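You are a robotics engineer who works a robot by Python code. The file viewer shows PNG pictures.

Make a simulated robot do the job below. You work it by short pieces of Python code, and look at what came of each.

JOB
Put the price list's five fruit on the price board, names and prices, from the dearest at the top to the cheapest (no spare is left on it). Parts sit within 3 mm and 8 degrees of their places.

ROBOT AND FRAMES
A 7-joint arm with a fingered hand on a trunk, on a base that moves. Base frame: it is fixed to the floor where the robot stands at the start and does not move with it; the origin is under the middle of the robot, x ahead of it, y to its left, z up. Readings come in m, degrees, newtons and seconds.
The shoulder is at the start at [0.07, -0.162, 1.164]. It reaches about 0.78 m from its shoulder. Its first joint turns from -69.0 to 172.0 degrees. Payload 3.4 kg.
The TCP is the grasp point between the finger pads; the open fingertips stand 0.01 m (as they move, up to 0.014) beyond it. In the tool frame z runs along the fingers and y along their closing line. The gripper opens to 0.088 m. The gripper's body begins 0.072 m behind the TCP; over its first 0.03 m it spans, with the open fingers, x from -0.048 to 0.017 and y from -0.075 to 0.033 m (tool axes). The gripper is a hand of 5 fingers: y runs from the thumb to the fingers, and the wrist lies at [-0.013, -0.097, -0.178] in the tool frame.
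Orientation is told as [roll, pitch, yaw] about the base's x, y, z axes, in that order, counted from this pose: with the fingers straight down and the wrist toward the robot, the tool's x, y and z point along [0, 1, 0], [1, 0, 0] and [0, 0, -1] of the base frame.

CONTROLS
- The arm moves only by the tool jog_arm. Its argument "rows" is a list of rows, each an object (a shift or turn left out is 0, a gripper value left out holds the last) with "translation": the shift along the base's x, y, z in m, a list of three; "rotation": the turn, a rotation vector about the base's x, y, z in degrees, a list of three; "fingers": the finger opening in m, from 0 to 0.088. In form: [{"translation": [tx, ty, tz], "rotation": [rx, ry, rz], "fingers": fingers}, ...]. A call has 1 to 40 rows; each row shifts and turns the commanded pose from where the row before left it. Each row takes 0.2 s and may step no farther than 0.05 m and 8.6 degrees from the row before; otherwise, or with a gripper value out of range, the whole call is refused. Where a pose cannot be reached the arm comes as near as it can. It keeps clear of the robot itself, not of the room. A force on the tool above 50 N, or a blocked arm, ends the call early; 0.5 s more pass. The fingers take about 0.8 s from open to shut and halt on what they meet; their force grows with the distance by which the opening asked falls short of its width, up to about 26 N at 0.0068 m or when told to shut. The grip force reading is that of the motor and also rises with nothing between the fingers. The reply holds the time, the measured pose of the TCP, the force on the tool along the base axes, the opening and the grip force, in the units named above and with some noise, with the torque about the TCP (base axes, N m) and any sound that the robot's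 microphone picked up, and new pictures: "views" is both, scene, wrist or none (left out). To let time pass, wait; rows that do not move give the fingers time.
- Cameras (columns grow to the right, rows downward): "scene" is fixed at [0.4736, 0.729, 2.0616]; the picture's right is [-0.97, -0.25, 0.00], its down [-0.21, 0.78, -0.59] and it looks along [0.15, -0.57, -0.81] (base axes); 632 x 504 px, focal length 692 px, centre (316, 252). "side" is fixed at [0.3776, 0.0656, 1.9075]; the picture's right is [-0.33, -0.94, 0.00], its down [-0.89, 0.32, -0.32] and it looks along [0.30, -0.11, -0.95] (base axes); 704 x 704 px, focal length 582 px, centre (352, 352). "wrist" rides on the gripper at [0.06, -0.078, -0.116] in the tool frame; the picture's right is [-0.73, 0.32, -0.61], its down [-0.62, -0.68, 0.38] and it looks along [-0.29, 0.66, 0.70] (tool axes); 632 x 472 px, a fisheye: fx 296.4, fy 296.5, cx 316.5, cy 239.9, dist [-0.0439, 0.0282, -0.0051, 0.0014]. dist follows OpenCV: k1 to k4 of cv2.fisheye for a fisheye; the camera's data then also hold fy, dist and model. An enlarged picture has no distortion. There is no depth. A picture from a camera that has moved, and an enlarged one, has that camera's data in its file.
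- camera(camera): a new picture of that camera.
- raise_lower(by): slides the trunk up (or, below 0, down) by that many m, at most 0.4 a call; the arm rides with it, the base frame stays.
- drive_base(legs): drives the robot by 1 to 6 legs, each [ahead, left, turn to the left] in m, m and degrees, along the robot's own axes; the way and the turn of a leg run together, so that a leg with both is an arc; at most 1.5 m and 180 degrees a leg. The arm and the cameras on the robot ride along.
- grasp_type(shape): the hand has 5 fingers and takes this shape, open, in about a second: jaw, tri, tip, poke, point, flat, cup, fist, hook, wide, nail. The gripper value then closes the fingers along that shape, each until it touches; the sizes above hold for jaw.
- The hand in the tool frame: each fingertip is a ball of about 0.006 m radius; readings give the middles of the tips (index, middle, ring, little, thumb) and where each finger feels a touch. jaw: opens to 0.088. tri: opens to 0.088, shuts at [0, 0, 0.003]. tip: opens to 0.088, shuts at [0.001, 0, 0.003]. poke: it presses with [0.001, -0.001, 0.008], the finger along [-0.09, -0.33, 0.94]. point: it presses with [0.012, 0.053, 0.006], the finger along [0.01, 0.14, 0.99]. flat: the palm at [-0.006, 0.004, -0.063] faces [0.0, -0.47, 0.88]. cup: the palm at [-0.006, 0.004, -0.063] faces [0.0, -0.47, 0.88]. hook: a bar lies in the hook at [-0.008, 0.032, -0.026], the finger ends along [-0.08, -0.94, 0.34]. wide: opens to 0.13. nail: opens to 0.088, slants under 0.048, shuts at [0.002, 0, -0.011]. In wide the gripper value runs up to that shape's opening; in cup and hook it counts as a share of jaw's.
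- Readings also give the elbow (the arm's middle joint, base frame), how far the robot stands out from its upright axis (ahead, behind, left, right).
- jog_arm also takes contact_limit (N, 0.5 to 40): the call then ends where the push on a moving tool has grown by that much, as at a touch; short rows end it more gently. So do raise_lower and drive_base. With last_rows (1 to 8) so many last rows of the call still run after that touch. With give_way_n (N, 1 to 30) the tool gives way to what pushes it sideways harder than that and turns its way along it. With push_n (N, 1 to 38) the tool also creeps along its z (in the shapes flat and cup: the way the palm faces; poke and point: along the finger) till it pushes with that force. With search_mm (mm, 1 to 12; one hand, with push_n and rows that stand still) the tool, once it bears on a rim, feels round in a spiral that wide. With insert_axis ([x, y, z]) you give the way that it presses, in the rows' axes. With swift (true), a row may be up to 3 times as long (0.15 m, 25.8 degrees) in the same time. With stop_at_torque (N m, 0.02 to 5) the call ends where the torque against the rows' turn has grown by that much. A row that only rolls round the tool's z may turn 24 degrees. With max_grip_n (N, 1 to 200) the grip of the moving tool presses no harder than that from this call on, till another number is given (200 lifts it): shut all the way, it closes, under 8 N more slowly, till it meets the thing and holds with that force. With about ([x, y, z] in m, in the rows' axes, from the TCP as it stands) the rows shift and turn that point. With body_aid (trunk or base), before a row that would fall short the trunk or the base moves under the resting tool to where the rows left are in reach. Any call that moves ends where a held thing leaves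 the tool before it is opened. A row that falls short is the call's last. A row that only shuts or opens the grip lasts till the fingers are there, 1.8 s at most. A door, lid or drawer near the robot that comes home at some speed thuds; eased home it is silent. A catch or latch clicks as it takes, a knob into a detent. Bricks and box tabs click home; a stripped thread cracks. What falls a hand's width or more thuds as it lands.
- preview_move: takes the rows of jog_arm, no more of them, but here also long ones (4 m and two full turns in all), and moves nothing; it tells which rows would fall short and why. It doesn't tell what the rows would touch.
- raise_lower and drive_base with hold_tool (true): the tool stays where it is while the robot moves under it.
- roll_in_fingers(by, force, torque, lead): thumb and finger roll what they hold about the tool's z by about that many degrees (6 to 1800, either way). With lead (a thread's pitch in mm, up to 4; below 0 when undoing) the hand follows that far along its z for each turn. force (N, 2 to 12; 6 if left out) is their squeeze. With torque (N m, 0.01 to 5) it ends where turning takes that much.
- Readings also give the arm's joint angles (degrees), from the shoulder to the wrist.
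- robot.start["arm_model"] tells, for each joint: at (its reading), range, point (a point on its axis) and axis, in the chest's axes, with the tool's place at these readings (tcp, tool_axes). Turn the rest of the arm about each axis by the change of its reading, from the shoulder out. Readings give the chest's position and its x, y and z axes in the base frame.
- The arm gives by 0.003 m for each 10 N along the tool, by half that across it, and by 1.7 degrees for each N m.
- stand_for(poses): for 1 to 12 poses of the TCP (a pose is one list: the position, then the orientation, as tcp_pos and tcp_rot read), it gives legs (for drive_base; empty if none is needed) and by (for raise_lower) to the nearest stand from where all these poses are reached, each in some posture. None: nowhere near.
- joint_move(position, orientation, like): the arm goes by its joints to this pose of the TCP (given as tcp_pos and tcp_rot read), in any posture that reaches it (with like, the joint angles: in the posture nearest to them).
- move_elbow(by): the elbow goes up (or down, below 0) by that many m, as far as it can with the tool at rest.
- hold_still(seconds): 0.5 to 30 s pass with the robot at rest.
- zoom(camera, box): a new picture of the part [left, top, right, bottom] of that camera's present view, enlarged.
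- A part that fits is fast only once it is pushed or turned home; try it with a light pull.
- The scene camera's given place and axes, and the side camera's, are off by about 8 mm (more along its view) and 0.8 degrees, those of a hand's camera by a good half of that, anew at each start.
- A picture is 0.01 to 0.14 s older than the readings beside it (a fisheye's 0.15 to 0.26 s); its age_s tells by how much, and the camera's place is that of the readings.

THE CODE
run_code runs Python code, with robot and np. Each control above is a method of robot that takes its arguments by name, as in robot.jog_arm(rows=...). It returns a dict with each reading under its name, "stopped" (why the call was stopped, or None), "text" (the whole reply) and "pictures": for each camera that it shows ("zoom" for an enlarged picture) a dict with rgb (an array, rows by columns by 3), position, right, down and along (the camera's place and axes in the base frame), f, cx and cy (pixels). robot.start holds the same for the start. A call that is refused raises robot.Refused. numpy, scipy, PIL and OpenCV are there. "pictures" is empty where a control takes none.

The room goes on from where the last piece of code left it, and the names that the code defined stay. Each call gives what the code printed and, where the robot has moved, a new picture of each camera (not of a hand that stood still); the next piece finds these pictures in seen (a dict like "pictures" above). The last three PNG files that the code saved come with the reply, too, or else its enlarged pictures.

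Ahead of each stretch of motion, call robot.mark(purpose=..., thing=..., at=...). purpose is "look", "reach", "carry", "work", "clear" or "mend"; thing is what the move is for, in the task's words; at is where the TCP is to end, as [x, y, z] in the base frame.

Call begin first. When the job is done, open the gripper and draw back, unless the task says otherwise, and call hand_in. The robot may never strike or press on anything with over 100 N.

Request:
begin()

```text
The code runs in /workdir/runs/start0.
t: 0.0
tcp_pos: [0.5277, -0.1478, 1.1915]
tcp_rot: [0.2, 0.0, 0.0]
ft_force: [0.5, 0.3, -0.4]
torque: [0.0, 0.01, -0.01]
gripper_width: 0.0875
grip_force: 0.1
shape: jaw
fingertips: [[0.0054, 0.0492, 0.0015], [-0.0082, 0.0504, 0.0031], [-0.023, 0.05, -0.0002], [-0.0356, 0.0484, -0.0163], [-0.0002, -0.0499, 0.001]]
joint angles: [126.0, 43.6, -98.8, 98.8, -92.2, 80.8, -124.5]
elbow: [0.2681, -0.3536, 1.3028]
trunk travel left (down, up): [-0.65, 0.29]
robot x, y, heading: [0.001, 0.0004, -0.0]
stands out: [0.592, 0.261, 0.261, 0.424]
chest position: [-0.0002, -0.0023, 1.164]
chest axes: [[1.0, 0.0, -0.0008], [0.0, 1.0, 0.0016], [0.0008, -0.0016, 1.0]]
at 0 s; pictures: scene, wrist, side
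```

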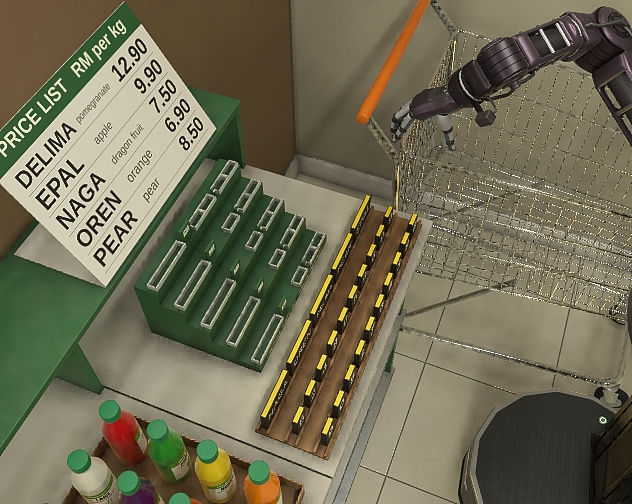

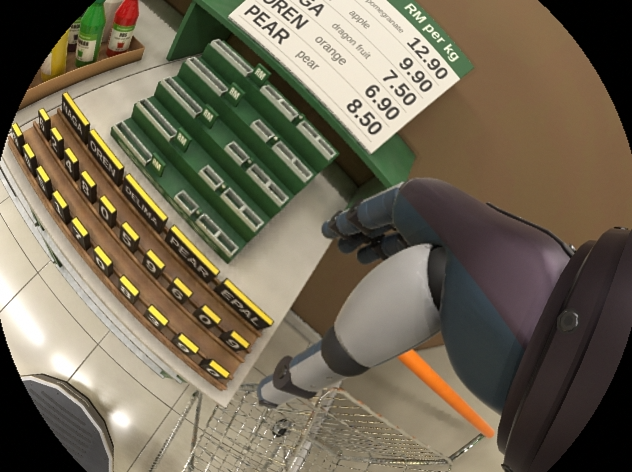

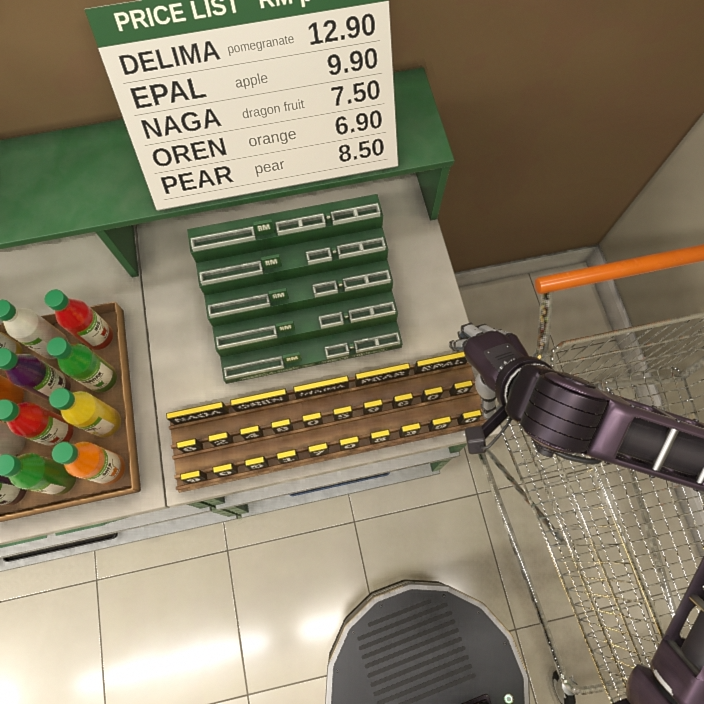

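```python
import numpy as np, cv2, json
from PIL import Image
print(robot.start.keys())
for k,v in robot.start.items():
    if k not in('pictures','text'): print(k,v)
for c,p in robot.start['pictures'].items():
    print(c,{k:v for k,v in p.items() if k!='rgb'})
def save(p,name):
    Image.fromarray(p['rgb']).save(name)
Z={}
r=robot.zoom(camera='side',box=[160,340,330,510]);Z['s1']=r['pictures']['zoom'];print(r['text'])
r=robot.zoom(camera='side',box=[320,320,490,490]);Z['s2']=r['pictures']['zoom']
r=robot.zoom(camera='side',box=[180,170,410,400]);Z['s3']=r['pictures']['zoom']
for k in Z: print(k,Z[k]['rgb'].shape,{a:b for a,b in Z[k].items() if a!='rgb'})
```

```text
dict_keys(['stopped', 'text', 't', 'tcp_pos', 'tcp_rot', 'ft_force', 'torque', 'gripper_width', 'grip_force', 'shape', 'fingertips', 'joint angles', 'elbow', 'trunk travel left (down, up)', 'robot x, y, heading', 'stands out', 'chest position', 'chest axes', 'pictures', 'arm_model'])
stopped None
t 0.0
tcp_pos [0.5277, -0.1478, 1.1915]
tcp_rot [0.2, 0.0, 0.0]
ft_force [0.5, 0.3, -0.4]
torque [0.0, 0.01, -0.01]
gripper_width 0.0875
grip_force 0.1
shape jaw
fingertips [[0.0054, 0.0492, 0.0015], [-0.0082, 0.0504, 0.0031], [-0.023, 0.05, -0.0002], [-0.0356, 0.0484, -0.0163], [-0.0002, -0.0499, 0.001]]
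joint angles [126.0, 43.6, -98.8, 98.8, -92.2, 80.8, -124.5]
elbow [0.2681, -0.3536, 1.3028]
trunk travel left (down, up) [-0.65, 0.29]
robot x, y, heading [0.001, 0.0004, -0.0]
stands out [0.592, 0.261, 0.261, 0.424]
chest position [-0.0002, -0.0023, 1.164]
chest axes [[1.0, 0.0, -0.0008], [0.0, 1.0, 0.0016], [0.0008, -0.0016, 1.0]]
arm_model {'at': [126.04, 43.58, -98.77, 98.84, -92.18, 80.82, -124.53], 'range': [[-66.0, 170.0], [-23.0, 147.0], [-147.0, 147.0], [2.0, 144.0], [-164.0, 164.0], [-81.0, 81.0], [-172.0, 172.0]], 'point': [[0.0691, -0.0932, 0.0002], [0.0691, -0.1597, 0.0003], [0.1234, -0.2236, 0.04], [0.2682, -0.3521, 0.1404], [0.3329, -0.3004, 0.171], [0.4293, -0.1559, 0.2079], [0.4624, -0.156, 0.164]], 'axis': [[0.0, -1.0, 0.0016], [0.589, -0.0013, -0.8082], [0.5855, -0.6886, 0.4278], [-0.4971, 0.1119, 0.8604], [0.5429, 0.8137, 0.2078], [-0.6575, 0.5657, -0.4976], [0.6024, -0.0019, -0.7982]], 'slides': [False, False, False, False, False, False, False], 'tcp': [0.5263, -0.1437, 0.0301], 'tool_axes': [[0.0002, 1.0, -0.0023], [1.0, -0.0002, 0.0007], [0.0007, -0.0023, -1.0]]}
scene {'position': array([0.4736, 0.729 , 2.0616]), 'right': array([-0.9671, -0.2543,  0.    ]), 'down': array([-0.2055,  0.7816, -0.589 ]), 'along': array([ 0.1498, -0.5696, -0.8082]), 'f': 692.4, 'cx': 316.0, 'cy': 252.0, 'age_s': 0.08}
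wrist {'position': array([ 0.4499, -0.0886,  1.3097]), 'right': array([ 0.3242, -0.7264,  0.6059]), 'down': array([-0.6815, -0.6236, -0.383 ]), 'along': array([ 0.6561, -0.2887, -0.6973]), 'f': 296.4, 'cx': 316.5, 'cy': 239.9, 'fy': 296.5, 'dist': array([-0.0439,  0.0282, -0.0051,  0.0014]), 'model': 'fisheye', 'age_s': 0.167}
side {'position': array([0.3776, 0.0656, 1.9075]), 'right': array([-0.334 , -0.9426,  0.    ]), 'down': array([-0.8945,  0.3169, -0.3152]), 'along': array([ 0.2971, -0.1053, -0.949 ]), 'f': 582.0, 'cx': 352.0, 'cy': 352.0, 'age_s': 0.046}
4.14 times; it has an f, cx and cy of its own
s1 (704, 704, 3) {'position': array([0.3776, 0.0656, 1.9075]), 'right': array([-0.334 , -0.9426,  0.    ]), 'down': array([-0.8945,  0.3169, -0.3152]), 'along': array([ 0.2971, -0.1053, -0.949 ]), 'f': 2410.3, 'cx': 795.1, 'cy': 49.7, 'age_s': 0.046}
s2 (704, 704, 3) {'position': array([0.3776, 0.0656, 1.9075]), 'right': array([-0.334 , -0.9426,  0.    ]), 'down': array([-0.8945,  0.3169, -0.3152]), 'along': array([ 0.2971, -0.1053, -0.949 ]), 'f': 2410.3, 'cx': 132.5, 'cy': 132.5, 'age_s': 0.046}
s3 (704, 704, 3) {'position': array([0.3776, 0.0656, 1.9075]), 'right': array([-0.334 , -0.9426,  0.    ]), 'down': array([-0.8945,  0.3169, -0.3152]), 'along': array([ 0.2971, -0.1053, -0.949 ]), 'f': 1781.5, 'cx': 526.5, 'cy': 557.1, 'age_s': 0.046}
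at 0 s; pictures: 002_zoom.png, 003_zoom.png, 004_zoom.png
```

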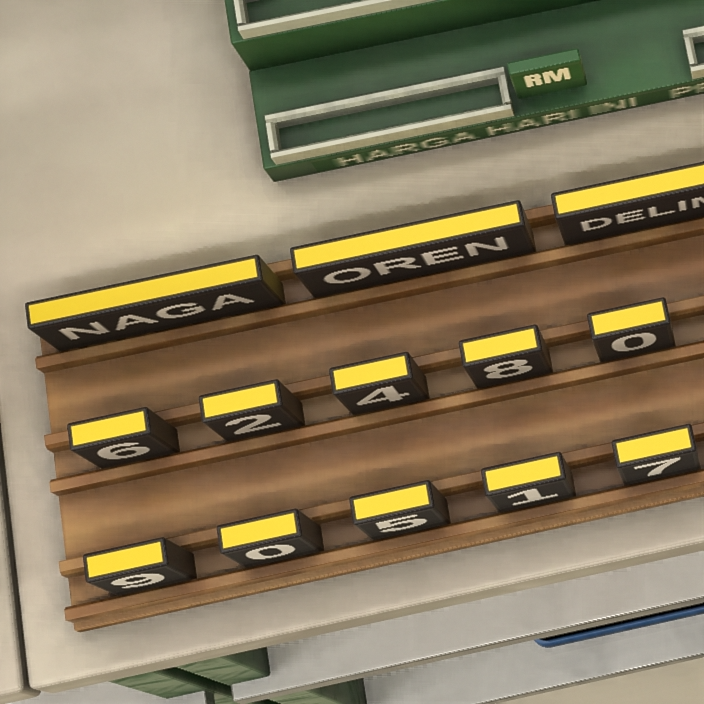

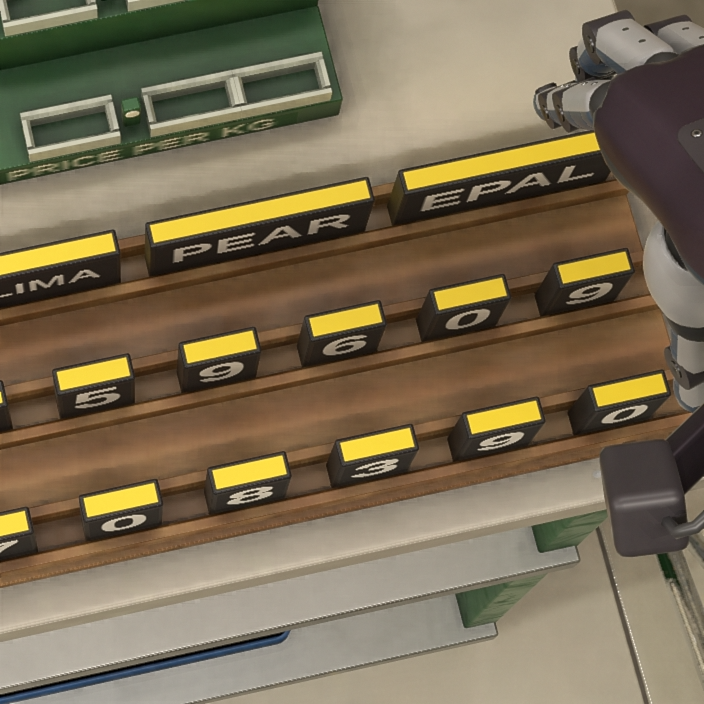

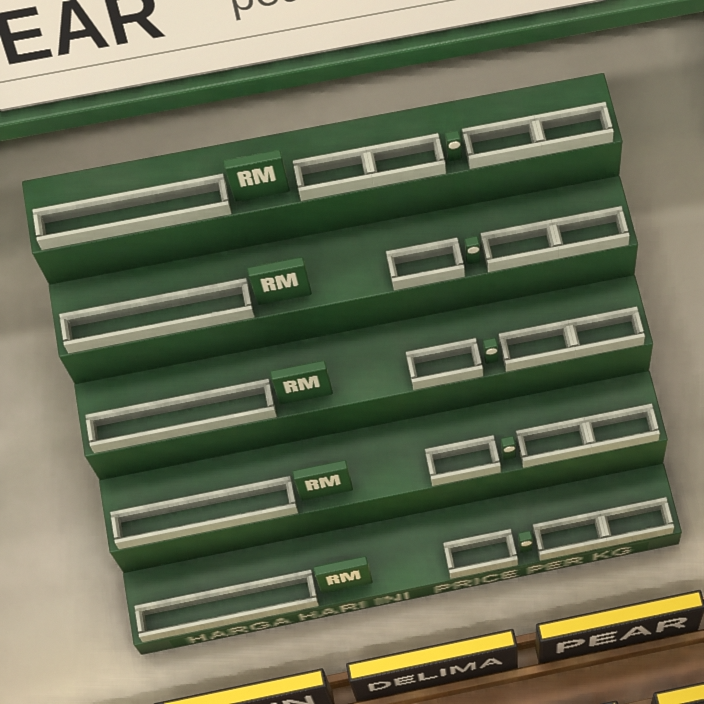

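```python
r=robot.zoom(camera='scene',box=[240,320,420,464]);Z['c1']=r['pictures']['zoom']
r=robot.zoom(camera='scene',box=[280,185,460,329]);Z['c2']=r['pictures']['zoom']
r=robot.zoom(camera='scene',box=[100,150,380,380]);Z['c3']=r['pictures']['zoom']
```

```text
at 0 s; pictures: 005_zoom.png, 006_zoom.png, 007_zoom.png
```

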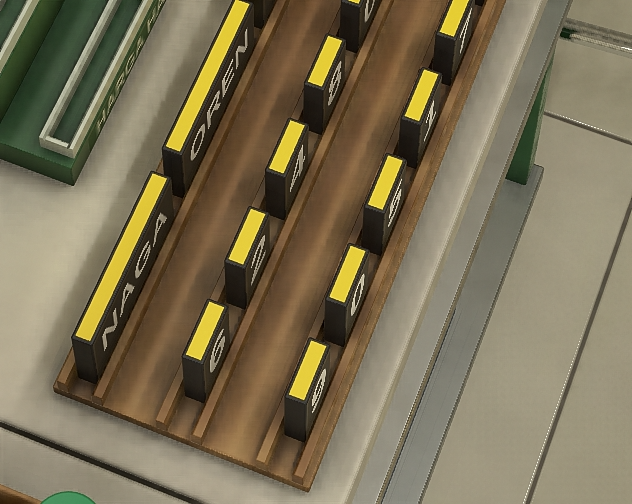

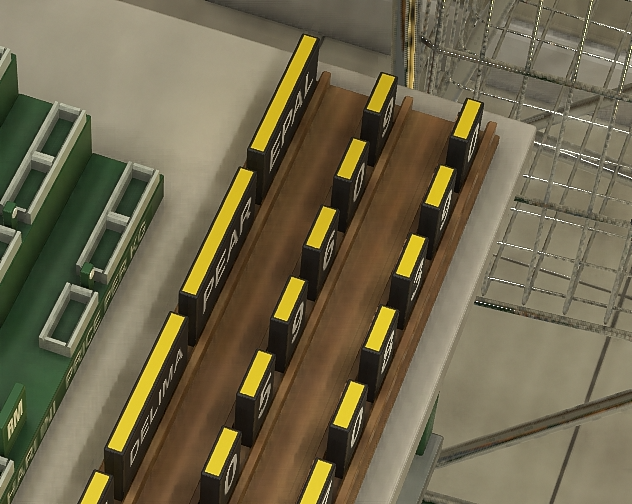

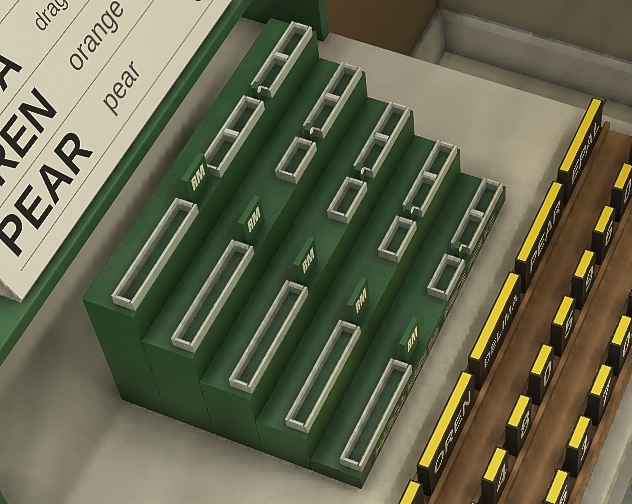

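```python
r=robot.zoom(camera='wrist',box=[0,80,200,280]);Z['w1']=r['pictures']['zoom']
r=robot.zoom(camera='wrist',box=[90,220,290,400]);Z['w2']=r['pictures']['zoom']
r=robot.zoom(camera='wrist',box=[100,30,350,270]);Z['w3']=r['pictures']['zoom']
for k in ['w1','w2','w3']: print(k,Z[k]['rgb'].shape,{a:b for a,b in Z[k].items() if a!='rgb'})
```

```text
w1 (632, 632, 3) {'position': array([ 0.4499, -0.0886,  1.3097]), 'right': array([ 0.3242, -0.7264,  0.6059]), 'down': array([-0.6815, -0.6236, -0.383 ]), 'along': array([ 0.6561, -0.2887, -0.6973]), 'f': 264.6, 'cx': 567.2, 'cy': 567.2, 'age_s': 0.167}
w2 (632, 632, 3) {'position': array([ 0.4499, -0.0886,  1.3097]), 'right': array([ 0.3242, -0.7264,  0.6059]), 'down': array([-0.6815, -0.6236, -0.383 ]), 'along': array([ 0.6561, -0.2887, -0.6973]), 'f': 594.9, 'cx': 685.2, 'cy': 99.5, 'age_s': 0.167}
w3 (632, 632, 3) {'position': array([ 0.4499, -0.0886,  1.3097]), 'right': array([ 0.3242, -0.7264,  0.6059]), 'down': array([-0.6815, -0.6236, -0.383 ]), 'along': array([ 0.6561, -0.2887, -0.6973]), 'f': 466.2, 'cx': 566.2, 'cy': 560.4, 'age_s': 0.167}
at 0 s; pictures: 008_zoom.png, 009_zoom.png, 010_zoom.png
```

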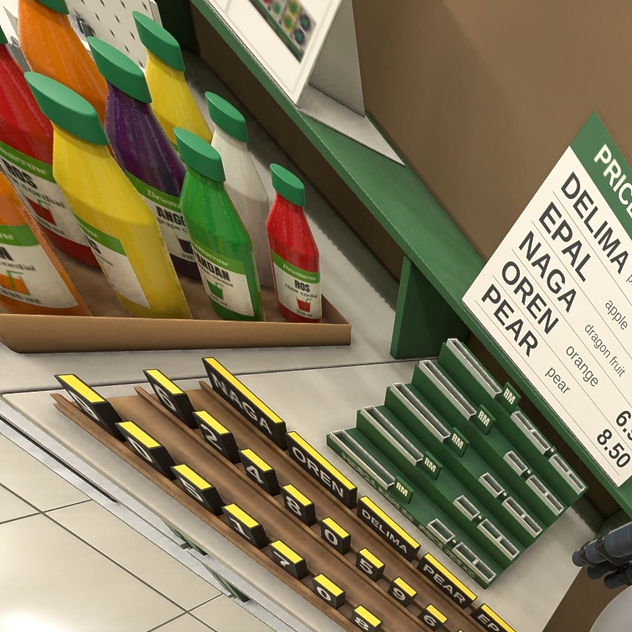

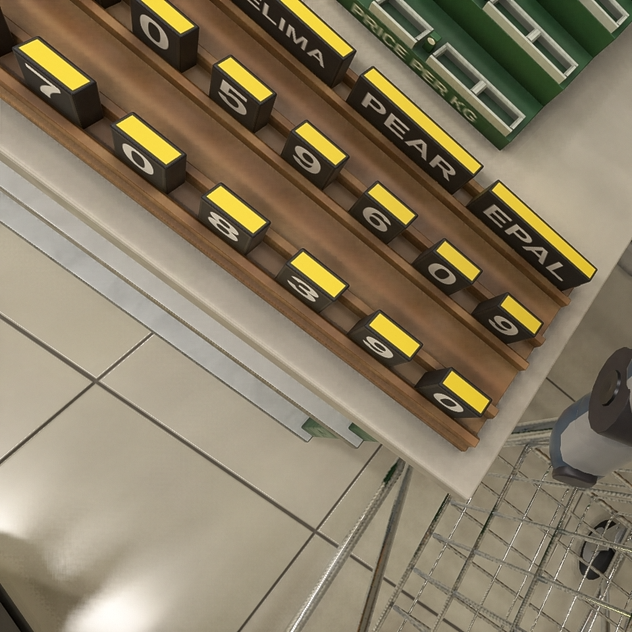

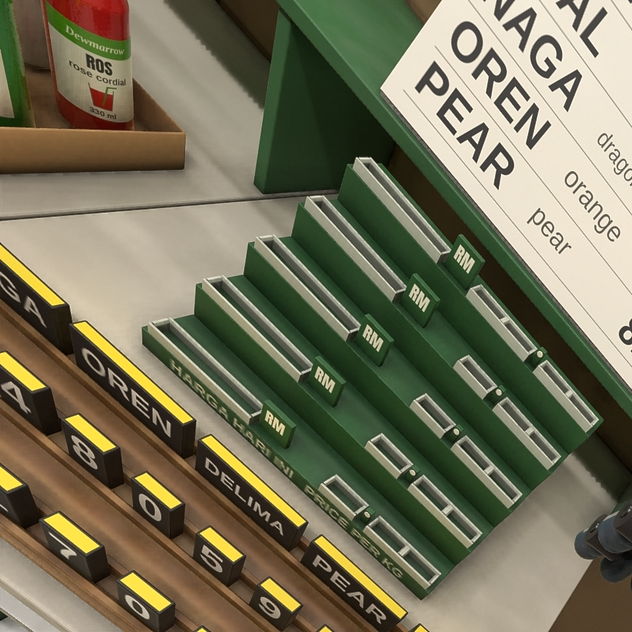

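```python
from scipy.spatial.transform import Rotation as Rot
from scipy.optimize import least_squares
def camR(p): 
    R=np.array([p['right'],p['down'],p['along']],float)
    u,s,vt=np.linalg.svd(R); return u@vt
def proj(p,X):
    X=np.atleast_2d(X); c=(X-p['position'])@camR(p).T
    if p.get('model')=='fisheye':
        r=np.hypot(c[:,0],c[:,1]); th=np.arctan2(r,c[:,2]); k=p['dist']
        td=th*(1+k[0]*th**2+k[1]*th**4+k[2]*th**6+k[3]*th**8)
        return np.stack([p['f']*td*c[:,0]/r+p['cx'],p['fy']*td*c[:,1]/r+p['cy']],1)
    return np.stack([p['f']*c[:,0]/c[:,2]+p['cx'],p['f']*c[:,1]/c[:,2]+p['cy']],1)
def rayc(p,uv):
    uv=np.atleast_2d(np.array(uv,float))
    if p.get('model')=='fisheye':
        x=(uv[:,0]-p['cx'])/p['f'];y=(uv[:,1]-p['cy'])/p['fy'];td=np.hypot(x,y);th=td.copy();k=p['dist']
        for _ in range(20): th=td/(1+k[0]*th**2+k[1]*th**4+k[2]*th**6+k[3]*th**8)
        d=np.stack([np.sin(th)*x/td,np.sin(th)*y/td,np.cos(th)],1)
    else:
        d=np.stack([(uv[:,0]-p['cx'])/p['f'],(uv[:,1]-p['cy'])/p['f'],np.ones(len(uv))],1)
    return d/np.linalg.norm(d,axis=1)[:,None]
def ray(p,uv): return rayc(p,uv)@camR(p)
def tri(obs):
    A=np.zeros((3,3));b=np.zeros(3)
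    for p,uv in obs:
        d=ray(p,uv)[0];M=np.eye(3)-np.outer(d,d);A+=M;b+=M@p['position']
    X=np.linalg.solve(A,b)
    return X,[np.linalg.norm(np.cross(ray(p,uv)[0],X-p['position'])) for p,uv in obs]
def onz(p,uv,z):
    d=ray(p,uv);t=(z-p['position'][2])/d[:,2];return p['position']+d*t[:,None]
def yellow(p,amin=150):
    im=p['rgb'].astype(float)
    m=((im[...,0]>150)&(im[...,1]>130)&(im[...,1]-im[...,2]>80)&(im[...,0]-im[...,1]<60)).astype(np.uint8)
    n,l,st,c=cv2.connectedComponentsWithStats(m)
    out=[]
    for i in range(1,n):
        x,y,w,h,a=st[i]
        if a<amin or x==0 or y==0 or x+w==im.shape[1] or y+h==im.shape[0]: continue
        out.append((c[i],a,l==i))
    return out
for k in ['s1','s2','c1','c2','w2']:
    print(k,[(np.round(c,1).tolist(),int(a)) for c,a,_ in yellow(Z[k])])
```

```text
s1 [([406.1, 235.7], 4222), ([142.2, 290.7], 4313), ([628.0, 317.5], 1365), ([499.4, 344.8], 1380), ([369.9, 372.3], 1396), ([239.3, 400.0], 1415), ([107.8, 427.9], 1431), ([653.3, 444.8], 1434), ([522.5, 473.0], 1451), ([390.8, 501.5], 1472), ([258.0, 530.2], 1493), ([124.3, 559.1], 1513)]
s2 [([500.7, 160.7], 3520), ([259.1, 211.1], 4005), ([593.7, 267.0], 1262), ([469.9, 293.3], 1281), ([345.2, 319.8], 1304), ([219.5, 346.4], 1330), ([92.9, 373.3], 1348), ([629.3, 389.6], 1351), ([503.5, 416.8], 1374), ([376.8, 444.2], 1389), ([249.0, 471.8], 1405), ([120.3, 499.6], 1421)]
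c1 [([324.5, 60.6], 739), ([421.0, 94.8], 761), ([286.4, 146.4], 793), ([384.9, 182.1], 815), ([120.5, 257.1], 2762), ([246.5, 236.1], 854), ([346.9, 273.7], 879), ([204.5, 330.5], 917), ([307.1, 369.9], 943)]
c2 [([283.1, 93.0], 1595), ([380.4, 92.5], 497), ([466.7, 118.7], 510), ([351.1, 158.4], 530), ([439.1, 185.6], 547), ([217.3, 231.4], 1817), ([320.7, 227.0], 566), ([410.2, 255.4], 580), ([288.8, 298.6], 604), ([380.0, 328.3], 621), ([145.6, 382.4], 2080), ([255.5, 373.4], 645), ([348.5, 404.4], 666), ([220.8, 451.5], 690)]
w2 [([54.1, 64.1], 1263), ([244.8, 78.8], 799), ([422.0, 119.8], 1647), ([148.3, 139.1], 1124), ([320.2, 143.1], 720), ([543.2, 229.2], 1393), ([391.1, 203.5], 650), ([236.0, 208.9], 1008), ([457.9, 260.4], 586), ([317.8, 273.9], 908), ([520.7, 314.0], 535), ([394.1, 334.6], 822), ([465.7, 391.6], 744)]
at 0 s; pictures: none, as the robot has not moved
```

```python
def T3(l): 
    X,e=tri([(Z[k],np.array(uv)+.5) for k,uv in l]); print(np.round(X,4),np.round(np.array(e)*1000,1)); return X
A=T3([('s1',(142.2,290.7)),('c1',(120.5,257.1))])
B=T3([('s1',(107.8,427.9)),('c1',(204.5,330.5))])
C=T3([('s1',(124.3,559.1)),('c1',(307.1,369.9))])
D=T3([('s2',(593.7,267.0)),('c2',(380.4,92.5)),('w2',(520.7,314))])
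E=T3([('s2',(629.3,389.6)),('c2',(466.7,118.7)),('w2',(465.7,391.6))])
F=T3([('s2',(259.1,211.1)),('c2',(217.3,231.4)),('w2',(422,119.8))])
D=T3([('s2',(593.7,267.0)),('c2',(380.4,92.5))])
E=T3([('s2',(629.3,389.6)),('c2',(466.7,118.7))])
print('board')
T3([('s3',(33,209)),('c3',(111,298))])
T3([('s3',(135,606)),('c3',(341,459))])
T3([('s3',(607,102)),('c3',(294,22))])
T3([('s3',(669,498)),('c3',(484,178))])
```

```text
[0.676  0.2471 0.9268] [0.5 0.5]
[0.6246 0.2745 0.9283] [0.2 0.2]
[0.5709 0.2814 0.9286] [0.2 0.2]
[ 0.5628 -0.202   0.9422] [2.4 2.5 4.5]
[ 0.5109 -0.1962  0.9406] [2.8 3.4 6.1]
[ 0.6337 -0.0825  0.934 ] [2.5 1.7 4.2]
[ 0.5613 -0.2034  0.9376] [0.1 0.1]
[ 0.5082 -0.1968  0.9376] [0.3 0.3]
board
[0.9315 0.1571 1.0387] [1.5 1.5]
[0.7412 0.1816 0.9007] [0.3 0.3]
[ 0.8848 -0.1619  1.0467] [1.4 1.4]
[ 0.6992 -0.1394  0.9034] [0.9 0.9]
at 0 s; pictures: none, as the robot has not moved
```

```python
r=robot.zoom(camera='side',box=[300,270,417,387]);Z['s4']=r['pictures']['zoom']
r=robot.zoom(camera='scene',box=[245,215,350,299]);Z['c4']=r['pictures']['zoom']
r=robot.zoom(camera='wrist',box=[160,170,260,270]);Z['w4']=r['pictures']['zoom']
```

```text
at 0 s; pictures: 011_zoom.png, 012_zoom.png, 013_zoom.png
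```

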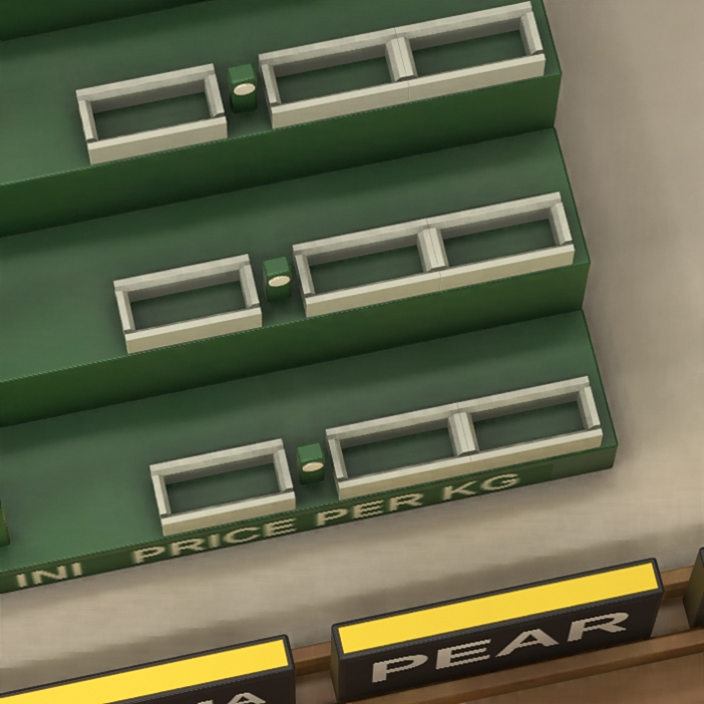

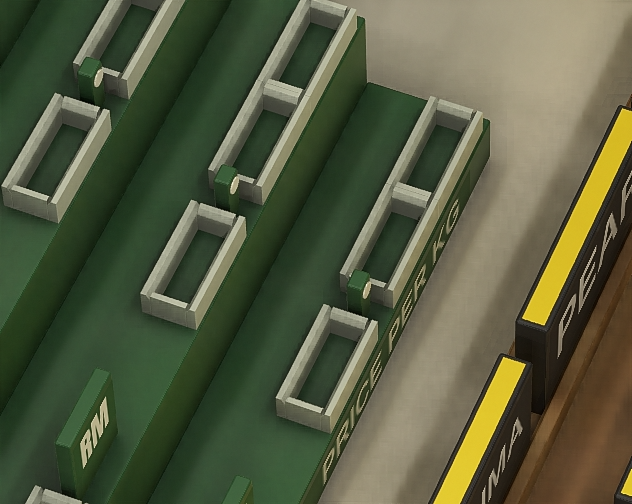

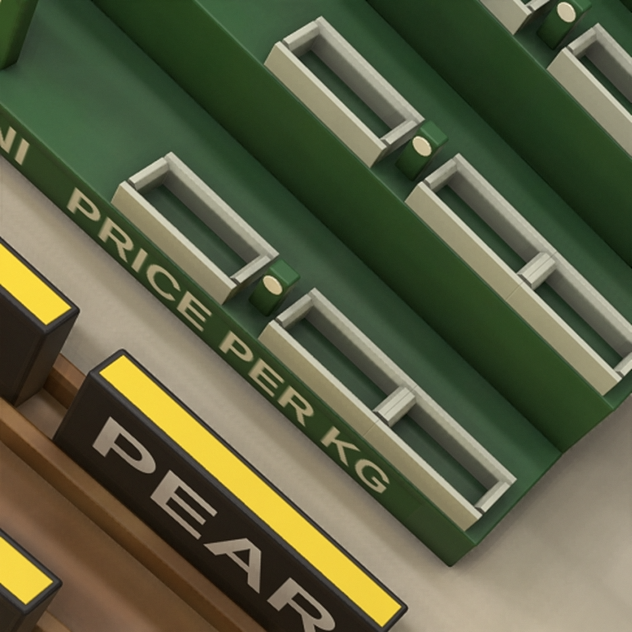

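```python
def T3(l): 
    X,e=tri([(Z[k],np.array(uv)+.5) for k,uv in l]); print(np.round(X,4),np.round(np.array(e)*1000,1)); return X
a=T3([('s4',(150,465)),('c4',(276,397))]);b=T3([('s4',(283,439)),('c4',(326,305))]);c=T3([('s4',(294,490)),('c4',(378,322))]);d=T3([('s4',(161,517)),('c4',(330,416))]);e=T3([('s4',(164,537)),('c4',(331,434))])
f=T3([('s4',(588,377)),('c4',(432,96))]);g=T3([('s4',(114,281)),('c4',(141,293))])
print(np.linalg.norm(a-b),np.linalg.norm(b-c),d-e,np.linalg.norm(f-a),g-a)
def zooms(cam,boxes):
    return [robot.zoom(camera=cam,box=[int(x) for x in b])['pictures']['zoom'] for b in boxes]
SZ=zooms('side',[[x,y,x+118,y+118] for x in (160,265,370) for y in (185,285,385) if not (x==370 and y==185)]+[[300,185,418,303]])
CZ=zooms('scene',[[x,y,x+132,y+105] for x,y in [(130,230),(160,290),(190,270),(170,150),(230,170),(200,210),(240,360),(260,290),(290,230),(310,185),(270,330),(310,270)]])
WZ0=zooms('wrist',[[x,y,x+110,y+110] for x,y in [(100,70),(160,30),(240,80),(170,100),(160,170),(10,85),(40,150),(80,200),(130,230),(170,275),(110,130),(220,120)]])
print(len(SZ),len(CZ),len(WZ0))
Image.fromarray(np.zeros((8,8,3),np.uint8)).save('x.png')
```

```text
[ 0.7171 -0.0025  0.9055] [1. 1.]
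[ 0.7113 -0.0431  0.9052] [0.7 0.7]
[ 0.6933 -0.0404  0.9066] [0.4 0.4]
[0.6988 0.     0.906 ] [0.3 0.3]
[6.975e-01 2.000e-04 8.945e-01] [1. 1.]
[ 0.6985 -0.137   0.9079] [0.9 0.9]
[ 0.7639 -0.0086  0.9402] [1.2 1.2]
0.04103844074836288 0.018291280932066785 [ 0.00131536 -0.00014479  0.01148746] 0.13576779720899734 [ 0.04680157 -0.00612647  0.03474874]
9 12 12
at 0 s; pictures: x.png
```

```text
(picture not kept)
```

```python
from scipy.ndimage import map_coordinates, gaussian_filter
names=['NAGA','OREN','DELIMA','PEAR','EPAL']
mid=list('6248059609'); fro=list('9051708390')
TID=[('n',i) for i in range(5)]+[('m',i) for i in range(10)]+[('f',i) for i in range(10)]
P={}
def lerp(a,b,t): return np.array(a)*(1-t)+np.array(b)*t
for k,i in TID:
    if k=='n': c=lerp((0.676,0.2471),(0.6335,-0.0825),i/3)
    if k=='m': c=lerp((0.6246,0.2745),(0.5613,-0.2034),i/9)
    if k=='f': c=lerp((0.5709,0.2814),(0.5082,-0.1968),i/9)
    P[f'{k}{i}x'],P[f'{k}{i}y']=c; P[f'{k}{i}a']=np.radians(-7.5)
P.update(zt=0.933,yw=0.030,yW=0.094,yd=0.009,bx=0.7051,by=-0.0215,bz=0.906,ba=np.radians(-7.5),du=0.0475,dz=0.035,wd=0.041,wn=0.106,do=0.0185,h=0.011,vn=0.150,v1=0.041,v3=-0.0545,v4=-0.0955)
for c in ('side','scene','wrist'):
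    for j in range(6): P[f'{c}{j}']=0.
def corr(p,cam,P):
    q=dict(p);R=camR(p)
    d=np.array([P[f'{cam}{j}'] for j in range(6)])
    R2=Rot.from_rotvec(d[3:]).as_matrix()@R
    q['position']=p['position']+d[:3]@R; q['right'],q['down'],q['along']=R2
    return q
# coarse init from centroids
def cen(k,i,P): return np.array([P[f'{k}{i}x'],P[f'{k}{i}y'],P['zt']])
obs=[]
for key,cam in [('s1','side'),('s2','side'),('c1','scene'),('c2','scene'),('w2','wrist')]:
    for c,a,_ in yellow(Z[key]):
        if key=='s2' and a==3520: continue
        uv=proj(Z[key],np.array([cen(k,i,P) for k,i in TID])); j=np.argmin(np.linalg.norm(uv-c,axis=1))
        obs.append((key,cam,TID[j],c+.5))
man=[]
def slotc(row,v,P):
    a=P['ba'];U=np.array([np.cos(a),np.sin(a),0]);V=np.array([-np.sin(a),np.cos(a),0])
    return np.array([P['bx'],P['by'],P['bz']+row*P['dz']])+U*row*P['du']+V*v,U,V
def corner(row,vk,wk,su,sv,P):
    c,U,V=slotc(row,P[vk] if vk else 0,P); return c+U*su*P['do']/2+V*sv*P[wk]/2
man=[('s4','side',(0,None,'wd',1,1),(150,465)),('s4','side',(0,None,'wd',1,-1),(283,439)),('s4','side',(0,None,'wd',-1,-1),(294,490)),('s4','side',(0,None,'wd',-1,1),(161,517)),
('c4','scene',(0,None,'wd',1,1),(276,397)),('c4','scene',(0,None,'wd',1,-1),(326,305)),('c4','scene',(0,None,'wd',-1,-1),(378,322)),('c4','scene',(0,None,'wd',-1,1),(330,416)),
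('w4','wrist',(0,None,'wd',1,1),(170,152)),('w4','wrist',(0,None,'wd',1,-1),(279,256)),('w4','wrist',(0,'v4','wd',1,-1),(516,479)),('w4','wrist',(1,None,'wd',1,1),(320,16)),('w4','wrist',(0,'v3','wd',1,1),(313,288)),
('s4','side',(0,'v4','wd',1,-1),(588,377)),('c4','scene',(0,'v4','wd',1,-1),(432,96)),('s4','side',(0,'v3','wd',1,1),(326,430)),
('s3','side',(4,'vn','wn',1,1),(33,209)),('c3','scene',(4,'vn','wn',1,1),(111,298)),('s3','side',(0,'vn','wn',1,1),(135,606)),('c3','scene',(0,'vn','wn',1,1),(341,459)),
('s3','side',(4,'v4','wd',1,-1),(607,102)),('c3','scene',(4,'v4','wd',1,-1),(294,22)),('s3','side',(0,'vn','wn',1,-1),(313,571)),('s3','side',(4,'v1','wd',1,1),(293,160)),('w3','wrist',(4,'vn','wn',1,1),(371,157)),('w3','wrist',(4,'v4','wd',1,-1),(600,417))]
def prior(P):
    r=[]
    for c,s in (('side',1),('scene',1),('wrist',.55)):
        r+= [P[f'{c}{j}']/(s*sg) for j,sg in enumerate([.005,.005,.008,.008,.008,.008])]
    return r
def solve(fun,P,keys,**kw):
    def f(x):
        Q=dict(P);Q.update(zip(keys,x));return fun(Q)
    s=least_squares(f,[P[k] for k in keys],x_scale=1e-3,**kw);Q=dict(P);Q.update(zip(keys,s.x));return Q,s
def f0(Q):
    r=[]
    for key,cam,(k,i),c in obs: r+=list((proj(corr(Z[key],cam,Q),cen(k,i,Q))[0]-c)/1.)
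    for key,cam,a,c in man: r+=list((proj(corr(Z[key],cam,Q),corner(*a,Q))[0]-c-.5)/1.5)
    return np.array(r+prior(Q))
keys=[k for k in P if not(k[-1]=='a' and k!='ba') and k not in('yw','yW','yd','h')]
P,s=solve(f0,P,keys)
print(np.sqrt(np.mean(s.fun**2)),np.abs(s.fun).max())
print({k:round(v,4) for k,v in P.items() if k in keys})
```

```text
0.4447420892419527 1.8613869600316093
{'n0x': np.float64(0.6871), 'n0y': np.float64(0.2488), 'n1x': np.float64(0.6727), 'n1y': np.float64(0.1372), 'n2x': np.float64(0.6591), 'n2y': np.float64(0.0266), 'n3x': np.float64(0.6447), 'n3y': np.float64(-0.0848), 'n4x': np.float64(0.6307), 'n4y': np.float64(-0.1955), 'm0x': np.float64(0.6354), 'm0y': np.float64(0.2764), 'm1x': np.float64(0.6285), 'm1y': np.float64(0.2221), 'm2x': np.float64(0.6217), 'm2y': np.float64(0.1679), 'm3x': np.float64(0.6148), 'm3y': np.float64(0.1137), 'm4x': np.float64(0.608), 'm4y': np.float64(0.0596), 'm5x': np.float64(0.6011), 'm5y': np.float64(0.0054), 'm6x': np.float64(0.5943), 'm6y': np.float64(-0.0487), 'm7x': np.float64(0.5874), 'm7y': np.float64(-0.1028), 'm8x': np.float64(0.5806), 'm8y': np.float64(-0.1569), 'm9x': np.float64(0.5737), 'm9y': np.float64(-0.211), 'f0x': np.float64(0.5812), 'f0y': np.float64(0.2833), 'f1x': np.float64(0.5743), 'f1y': np.float64(0.229), 'f2x': np.float64(0.5675), 'f2y': np.float64(0.1748), 'f3x': np.float64(0.5606), 'f3y': np.float64(0.1206), 'f4x': np.float64(0.5538), 'f4y': np.float64(0.0664), 'f5x': np.float64(0.5469), 'f5y': np.float64(0.0122), 'f6x': np.float64(0.5401), 'f6y': np.float64(-0.0419), 'f7x': np.float64(0.5333), 'f7y': np.float64(-0.0961), 'f8x': np.float64(0.5264), 'f8y': np.float64(-0.1501), 'f9x': np.float64(0.5196), 'f9y': np.float64(-0.2042), 'zt': np.float64(0.9176), 'bx': np.float64(0.7188), 'by':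 np.float64(-0.0241), 'bz': np.float64(0.8905), 'ba': np.float64(-0.1271), 'du': np.float64(0.0476), 'dz': np.float64(0.0359), 'wd': np.float64(0.0418), 'wn': np.float64(0.1081), 'do': np.float64(0.0181), 'vn': np.float64(0.1553), 'v1': np.float64(0.0415), 'v3': np.float64(-0.0554), 'v4': np.float64(-0.0969), 'side0': np.float64(-0.0001), 'side1': np.float64(-0.0023), 'side2': np.float64(-0.0012), 'side3': np.float64(-0.006), 'side4': np.float64(0.0015), 'side5': np.float64(0.001), 'scene0': np.float64(0.0002), 'scene1': np.float64(0.0026), 'scene2': np.float64(0.0022), 'scene3': np.float64(0.001), 'scene4': np.float64(0.0085), 'scene5': np.float64(-0.0024), 'wrist0': np.float64(0.0003), 'wrist1': np.float64(0.0003), 'wrist2': np.float64(-0.001), 'wrist3': np.float64(0.0015), 'wrist4': np.float64(0.0016), 'wrist5': np.float64(-0.0018)}
at 0 s; pictures: none, as the robot has not moved
```

```python
SLOTS=[(r,vk,wk) for r in range(5) for vk,wk in [('vn','wn'),(None,'wd'),('v3','wd'),('v4','wd')]]+[(4,'v1','wd')]
def segpts(key,P):
    # returns A,B, inward point
    if key[0]=='t':
        _,k,i,e=key; a=P[f'{k}{i}a'];U=np.array([np.cos(a),np.sin(a),0]);V=np.array([-np.sin(a),np.cos(a),0]);c=cen(k,i,P)
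        w=(P['yW'] if k=='n' else P['yw'])/2;d=P['yd']/2
        if e in 'bf': s=1 if e=='b' else -1; return c+s*d*U-w*V,c+s*d*U+w*V,c
        s=1 if e=='l' else -1; return c+s*w*V-d*U,c+s*w*V+d*U,c
    _,r,vk,wk,e,low=key
    c,U,V=slotc(r,P[vk] if vk else 0,P);w=P[wk]/2;d=P['do']/2
    c=c-np.array([0,0,P['h']])*low
    if e in 'bf': s=1 if e=='b' else -1; return c+s*d*U-w*V,c+s*d*U+w*V,c
    s=1 if e=='l' else -1; return c+s*w*V-d*U,c+s*w*V+d*U,c
def find_edges(p,cam,P,tiles=TID,slots=SLOTS,rng=5,mask=None):
    q=corr(p,cam,P);im=p['rgb'].astype(float)
    chT=gaussian_filter((im[...,0]+im[...,1])/2,.7);chS=gaussian_filter(im[...,0],.7)
    yel=(im[...,0]+im[...,1])/2-im[...,2]; gre=im[...,1]/(im[...,0]+1)
    keys=[('t',k,i,e) for k,i in tiles for e in 'bflr']
    for r,vk,wk in slots:
        c,U,V=slotc(r,P[vk] if vk else 0,P);dv=(q['position']-c)@V
        keys+=[('s',r,vk,wk,'b',0),('s',r,vk,wk,'f',1)]
        if not(vk=='v4' or (r==4 and vk is None)): keys.append(('s',r,vk,wk,'l',int(dv>P[wk]/2)))
        if not(vk=='v3' or vk=='v1'): keys.append(('s',r,vk,wk,'r',int(dv<-P[wk]/2)))
    out=[];H,W=chT.shape
    for key in keys:
        A,B,c=segpts(key,P)
        if ((A-q['position'])@q['along'])<0.02: continue
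        ts=np.linspace(.15,.85,9) if key[3 if key[0]=='t' else 4] in 'bf' else np.linspace(.3,.7,4)
        X=A+(B-A)*ts[:,None];uv=proj(q,X);tg=proj(q,X+(B-A)*.01)-uv;tg/=np.linalg.norm(tg,axis=1)[:,None]
        n=np.stack([-tg[:,1],tg[:,0]],1);n*=np.sign(((proj(q,X+(c-(A+B)/2)*.1)-uv)*n).sum(1))[:,None]
        ss=np.arange(-rng-2,rng+2.01,.25);pts=[]
        for u,nn in zip(uv,n):
            L=u+ss[:,None]*nn-.5
            if L.min()<1 or L[:,0].max()>W-2 or L[:,1].max()>H-2: continue
            if mask is not None and mask[int(u[1]),int(u[0])]: continue
            pr=map_coordinates(chT if key[0]=='t' else chS,[L[:,1],L[:,0]],order=1)
            g=gaussian_filter(np.gradient(pr),2);j=8+np.argmax(g[8:-8])
            if j in(8,len(g)-9) or pr[j+8]-pr[j-8]<(50 if key[0]=='t' else 25): continue
            if key[0]=='t':
                if yel[int(L[j+8,1]+.5),int(L[j+8,0]+.5)]<70: continue
            else:
                if gre[int(L[j-8,1]+.5),int(L[j-8,0]+.5)]<1.15: continue
            o=(g[j-1]-g[j+1])/(2*(g[j-1]-2*g[j]+g[j+1])+1e-9)
            pts.append(u+(ss[j]+.25*o)*nn)
        if len(pts)>=3: out.append((key,rayc(p,np.array(pts)),np.array(pts)))
    return out
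def edge_res(views,Q,detail=False):
    r=[];cache={}
    for v in views:
        q=corr(v['p'],v['cam'],Q)
        if 'id' in v and f"d{v['id']}0" in Q:
            d=np.array([Q[f"d{v['id']}{j}"] for j in range(6)]);R=camR(q)@Rot.from_rotvec(d[3:]).as_matrix().T
            q['position']=q['position']+d[:3];q['right'],q['down'],q['along']=R
        if not v['E']: 
            r.append(np.zeros(0));continue
        R=camR(q);AB=[]
        for key,_,_ in v['E']:
            if key not in cache: cache[key]=segpts(key,Q)
            AB.append(cache[key][:2])
        AB=np.array(AB)-q['position'];n=np.cross(AB[:,0],AB[:,1]);n/=np.linalg.norm(n,axis=1)[:,None];n=n@R.T
        if 'idx' not in v or v.get('Eid')!=id(v['E']):
            v['idx']=np.concatenate([[j]*len(e[1]) for j,e in enumerate(v['E'])]);v['rays']=np.concatenate([e[1] for e in v['E']]);v['Eid']=id(v['E'])
        r.append((v['rays']*n[v['idx']]).sum(1)/v['sig'])
    return r if detail else np.concatenate(r)
V0=[dict(p=p,cam='side',sig=4e-4) for p in SZ]+[dict(p=p,cam='scene',sig=4e-4) for p in CZ]+[dict(p=p,cam='wrist',sig=10e-4) for p in WZ0]
P['yw']=.0305;P['yW']=.0965;P['yd']=.0095
import time
for it in range(2):
    t=time.time()
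    for v in V0: v['E']=find_edges(v['p'],v['cam'],P,rng=5 if it==0 else 3);v.pop('idx',None)
    P,s=solve(lambda Q:np.concatenate([edge_res(V0,Q),np.array(prior(Q))*3]),P,list(P),loss='soft_l1',max_nfev=8)
    print(len(s.fun),np.sqrt(np.mean(s.fun**2)),time.time()-t)
print({k:round(float(v),4) for k,v in P.items()})
```

```text
6786 0.27744774991168647 12.817448854446411
6920 0.1833367785795904 13.225188970565796
{'n0x': 0.6854, 'n0y': 0.2467, 'n0a': -0.1222, 'n1x': 0.6717, 'n1y': 0.1356, 'n1a': -0.1225, 'n2x': 0.658, 'n2y': 0.0246, 'n2a': -0.1223, 'n3x': 0.6442, 'n3y': -0.0865, 'n3a': -0.1227, 'n4x': 0.6305, 'n4y': -0.1974, 'n4a': -0.1223, 'm0x': 0.6339, 'm0y': 0.2745, 'm0a': -0.1228, 'm1x': 0.6273, 'm1y': 0.2205, 'm1a': -0.1221, 'm2x': 0.6206, 'm2y': 0.1664, 'm2a': -0.1225, 'm3x': 0.6139, 'm3y': 0.1124, 'm3a': -0.1226, 'm4x': 0.6073, 'm4y': 0.0583, 'm4a': -0.1221, 'm5x': 0.6006, 'm5y': 0.0042, 'm5a': -0.1227, 'm6x': 0.5939, 'm6y': -0.0498, 'm6a': -0.1226, 'm7x': 0.5872, 'm7y': -0.1039, 'm7a': -0.1225, 'm8x': 0.5805, 'm8y': -0.1579, 'm8a': -0.1225, 'm9x': 0.5738, 'm9y': -0.212, 'm9a': -0.122, 'f0x': 0.5799, 'f0y': 0.2812, 'f0a': -0.1225, 'f1x': 0.5732, 'f1y': 0.2272, 'f1a': -0.1223, 'f2x': 0.5665, 'f2y': 0.1731, 'f2a': -0.1234, 'f3x': 0.5599, 'f3y': 0.1191, 'f3a': -0.1226, 'f4x': 0.5532, 'f4y': 0.065, 'f4a': -0.1225, 'f5x': 0.5465, 'f5y': 0.0109, 'f5a': -0.1217, 'f6x': 0.5398, 'f6y': -0.0431, 'f6a': -0.1227, 'f7x': 0.5331, 'f7y': -0.0972, 'f7a': -0.1236, 'f8x': 0.5265, 'f8y': -0.1513, 'f8a': -0.1226, 'f9x': 0.5198, 'f9y': -0.2053, 'f9a': -0.1226, 'zt': 0.9187, 'yw': 0.0298, 'yW': 0.0952, 'yd': 0.008, 'bx': 0.7177, 'by': -0.0247, 'bz': 0.8921, 'ba': -0.123, 'du': 0.0475, 'dz': 0.0357, 'wd': 0.0415, 'wn': 0.107, 'do': 0.0199, 'h': 0.0108, 'vn': 0.1555, 'v1': 0.0417, 'v3':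 -0.0554, 'v4': -0.0971, 'side0': 0.0003, 'side1': 0.0051, 'side2': -0.0008, 'side3': -0.0134, 'side4': 0.0009, 'side5': 0.0035, 'scene0': -0.0016, 'scene1': 0.0085, 'scene2': 0.0081, 'scene3': -0.0039, 'scene4': 0.0065, 'scene5': 0.0015, 'wrist0': 0.0006, 'wrist1': 0.0004, 'wrist2': -0.002, 'wrist3': 0.0005, 'wrist4': -0.0003, 'wrist5': 0.0012}
at 0 s; pictures: none, as the robot has not moved
```

```python
CAM={'s':'side','c':'scene','w':'wrist'}
for c,k in (('side','s0'),('scene','c0'),('wrist','w0')): Z[k]=robot.start['pictures'][c]
def bf(X,P=None):
    P=P or globals()['P'];c,U,V=slotc(0,0,P);d=np.array(X)-c;return np.array([d@U,d@V,d[2]])
def T3(l,lab=''): 
    X,e=tri([(corr(Z[k],CAM[k[0]],P),np.array(uv)+.5) for k,uv in l]); print(lab,np.round(X,4),np.round(np.array(e)*1000,1),'bf',np.round(bf(X),4)); return X
T3([('s0',(157,210)),('c0',(105,287))],'list BL');T3([('s0',(398,166)),('c0',(216,133))],'list BR')
T3([('s0',(388,-1)),('c0',(124,2))],'list TRish')
T3([('s0',(454,160)),('c0',(240,100))],'shelf FR')
T3([('s1',(74,622)),('c1',(308,484))],'rack corner top')
T3([('s1',(76,631)),('c1',(308,491))],'rack corner bottom')
T3([('s3',(140,654)),('c3',(361,487))],'board FL bottom')
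T3([('s0',(540,287)),('c0',(362,118))],'cart handle')
for uv in [(555,345),(490,460),(560,690)]: print(uv,onz(corr(Z['s0'],'side',P),uv,0.0),onz(corr(Z['s0'],'side',P),uv,0.9))
def draw(p,cam,boxes,name,scale=1,P_=None):
    q=corr(p,cam,P_ or P);im=cv2.resize(p['rgb'],None,fx=scale,fy=scale,interpolation=cv2.INTER_CUBIC).copy()
    for c,a,d,w,h in boxes:
        U=np.array([np.cos(a),np.sin(a),0]);V=np.array([-np.sin(a),np.cos(a),0])
        C=np.array([c+su*d/2*U+sv*w/2*V-np.array([0,0,hh]) for hh in(0,h) for su,sv in[(1,1),(1,-1),(-1,-1),(-1,1)]])
        uv=((proj(q,C)*scale-.5)*16).astype(int)
        for i,j in [(0,1),(1,2),(2,3),(3,0),(4,5),(5,6),(6,7),(7,4),(0,4),(1,5),(2,6),(3,7)]: cv2.line(im,tuple(map(int,uv[i])),tuple(map(int,uv[j])),(255,0,0),1,cv2.LINE_AA,4)
    Image.fromarray(im).save(name)
r=robot.zoom(camera='scene',box=[245,385,350,469]);Z['c5']=r['pictures']['zoom']
tb=[(cen(k,i,P),P['ba'],.012,.099 if k=='n' else .0337,.044) for k,i in TID]
draw(Z['c5'],'scene',tb,'a.png',2)
sb=[(slotc(r,P[vk] if vk else 0,P)[0],P['ba'],.014,P[wk]-.006,.011) for r,vk,wk in SLOTS]
draw(Z['w4'],'wrist',sb+tb,'b.png',2)
```

```text
list BL [0.9963 0.1951 1.0596] [0.2 0.2] bf [0.2495 0.2523 0.1675]
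list BR [ 0.9496 -0.2218  1.0467] [3.1 3.1] bf [ 0.2543 -0.1672  0.1546]
list TRish [ 1.0832 -0.2376  1.2955] [21.7 21.7] bf [ 0.3889 -0.1664  0.4034]
shelf FR [ 0.9262 -0.3168  1.0564] [0.2 0.2] bf [ 0.2428 -0.2643  0.1644]
rack corner top [0.5706 0.3186 0.8688] [1.3 1.3] bf [-0.1881  0.3226 -0.0233]
rack corner bottom [0.5691 0.32   0.8624] [0.1 0.1] bf [-0.1898  0.3239 -0.0297]
board FL bottom [0.7332 0.1894 0.8625] [0.2 0.2] bf [-0.0109  0.2144 -0.0295]
cart handle [ 0.671  -0.3761  1.0114] [1.5 1.5] bf [-0.0032 -0.3545  0.1193]
(555, 345) [[ 0.78774696 -0.82812449  0.        ]] [[ 0.59182736 -0.40556991  0.9       ]]
(490, 460) [[ 0.49692777 -0.45353974  0.        ]] [[ 0.43828401 -0.207801    0.9       ]]
(560, 690) [[-0.17595    -0.37751379  0.        ]] [[ 0.08302581 -0.1676617   0.9       ]]
at 0 s; pictures: a.png, b.png
```

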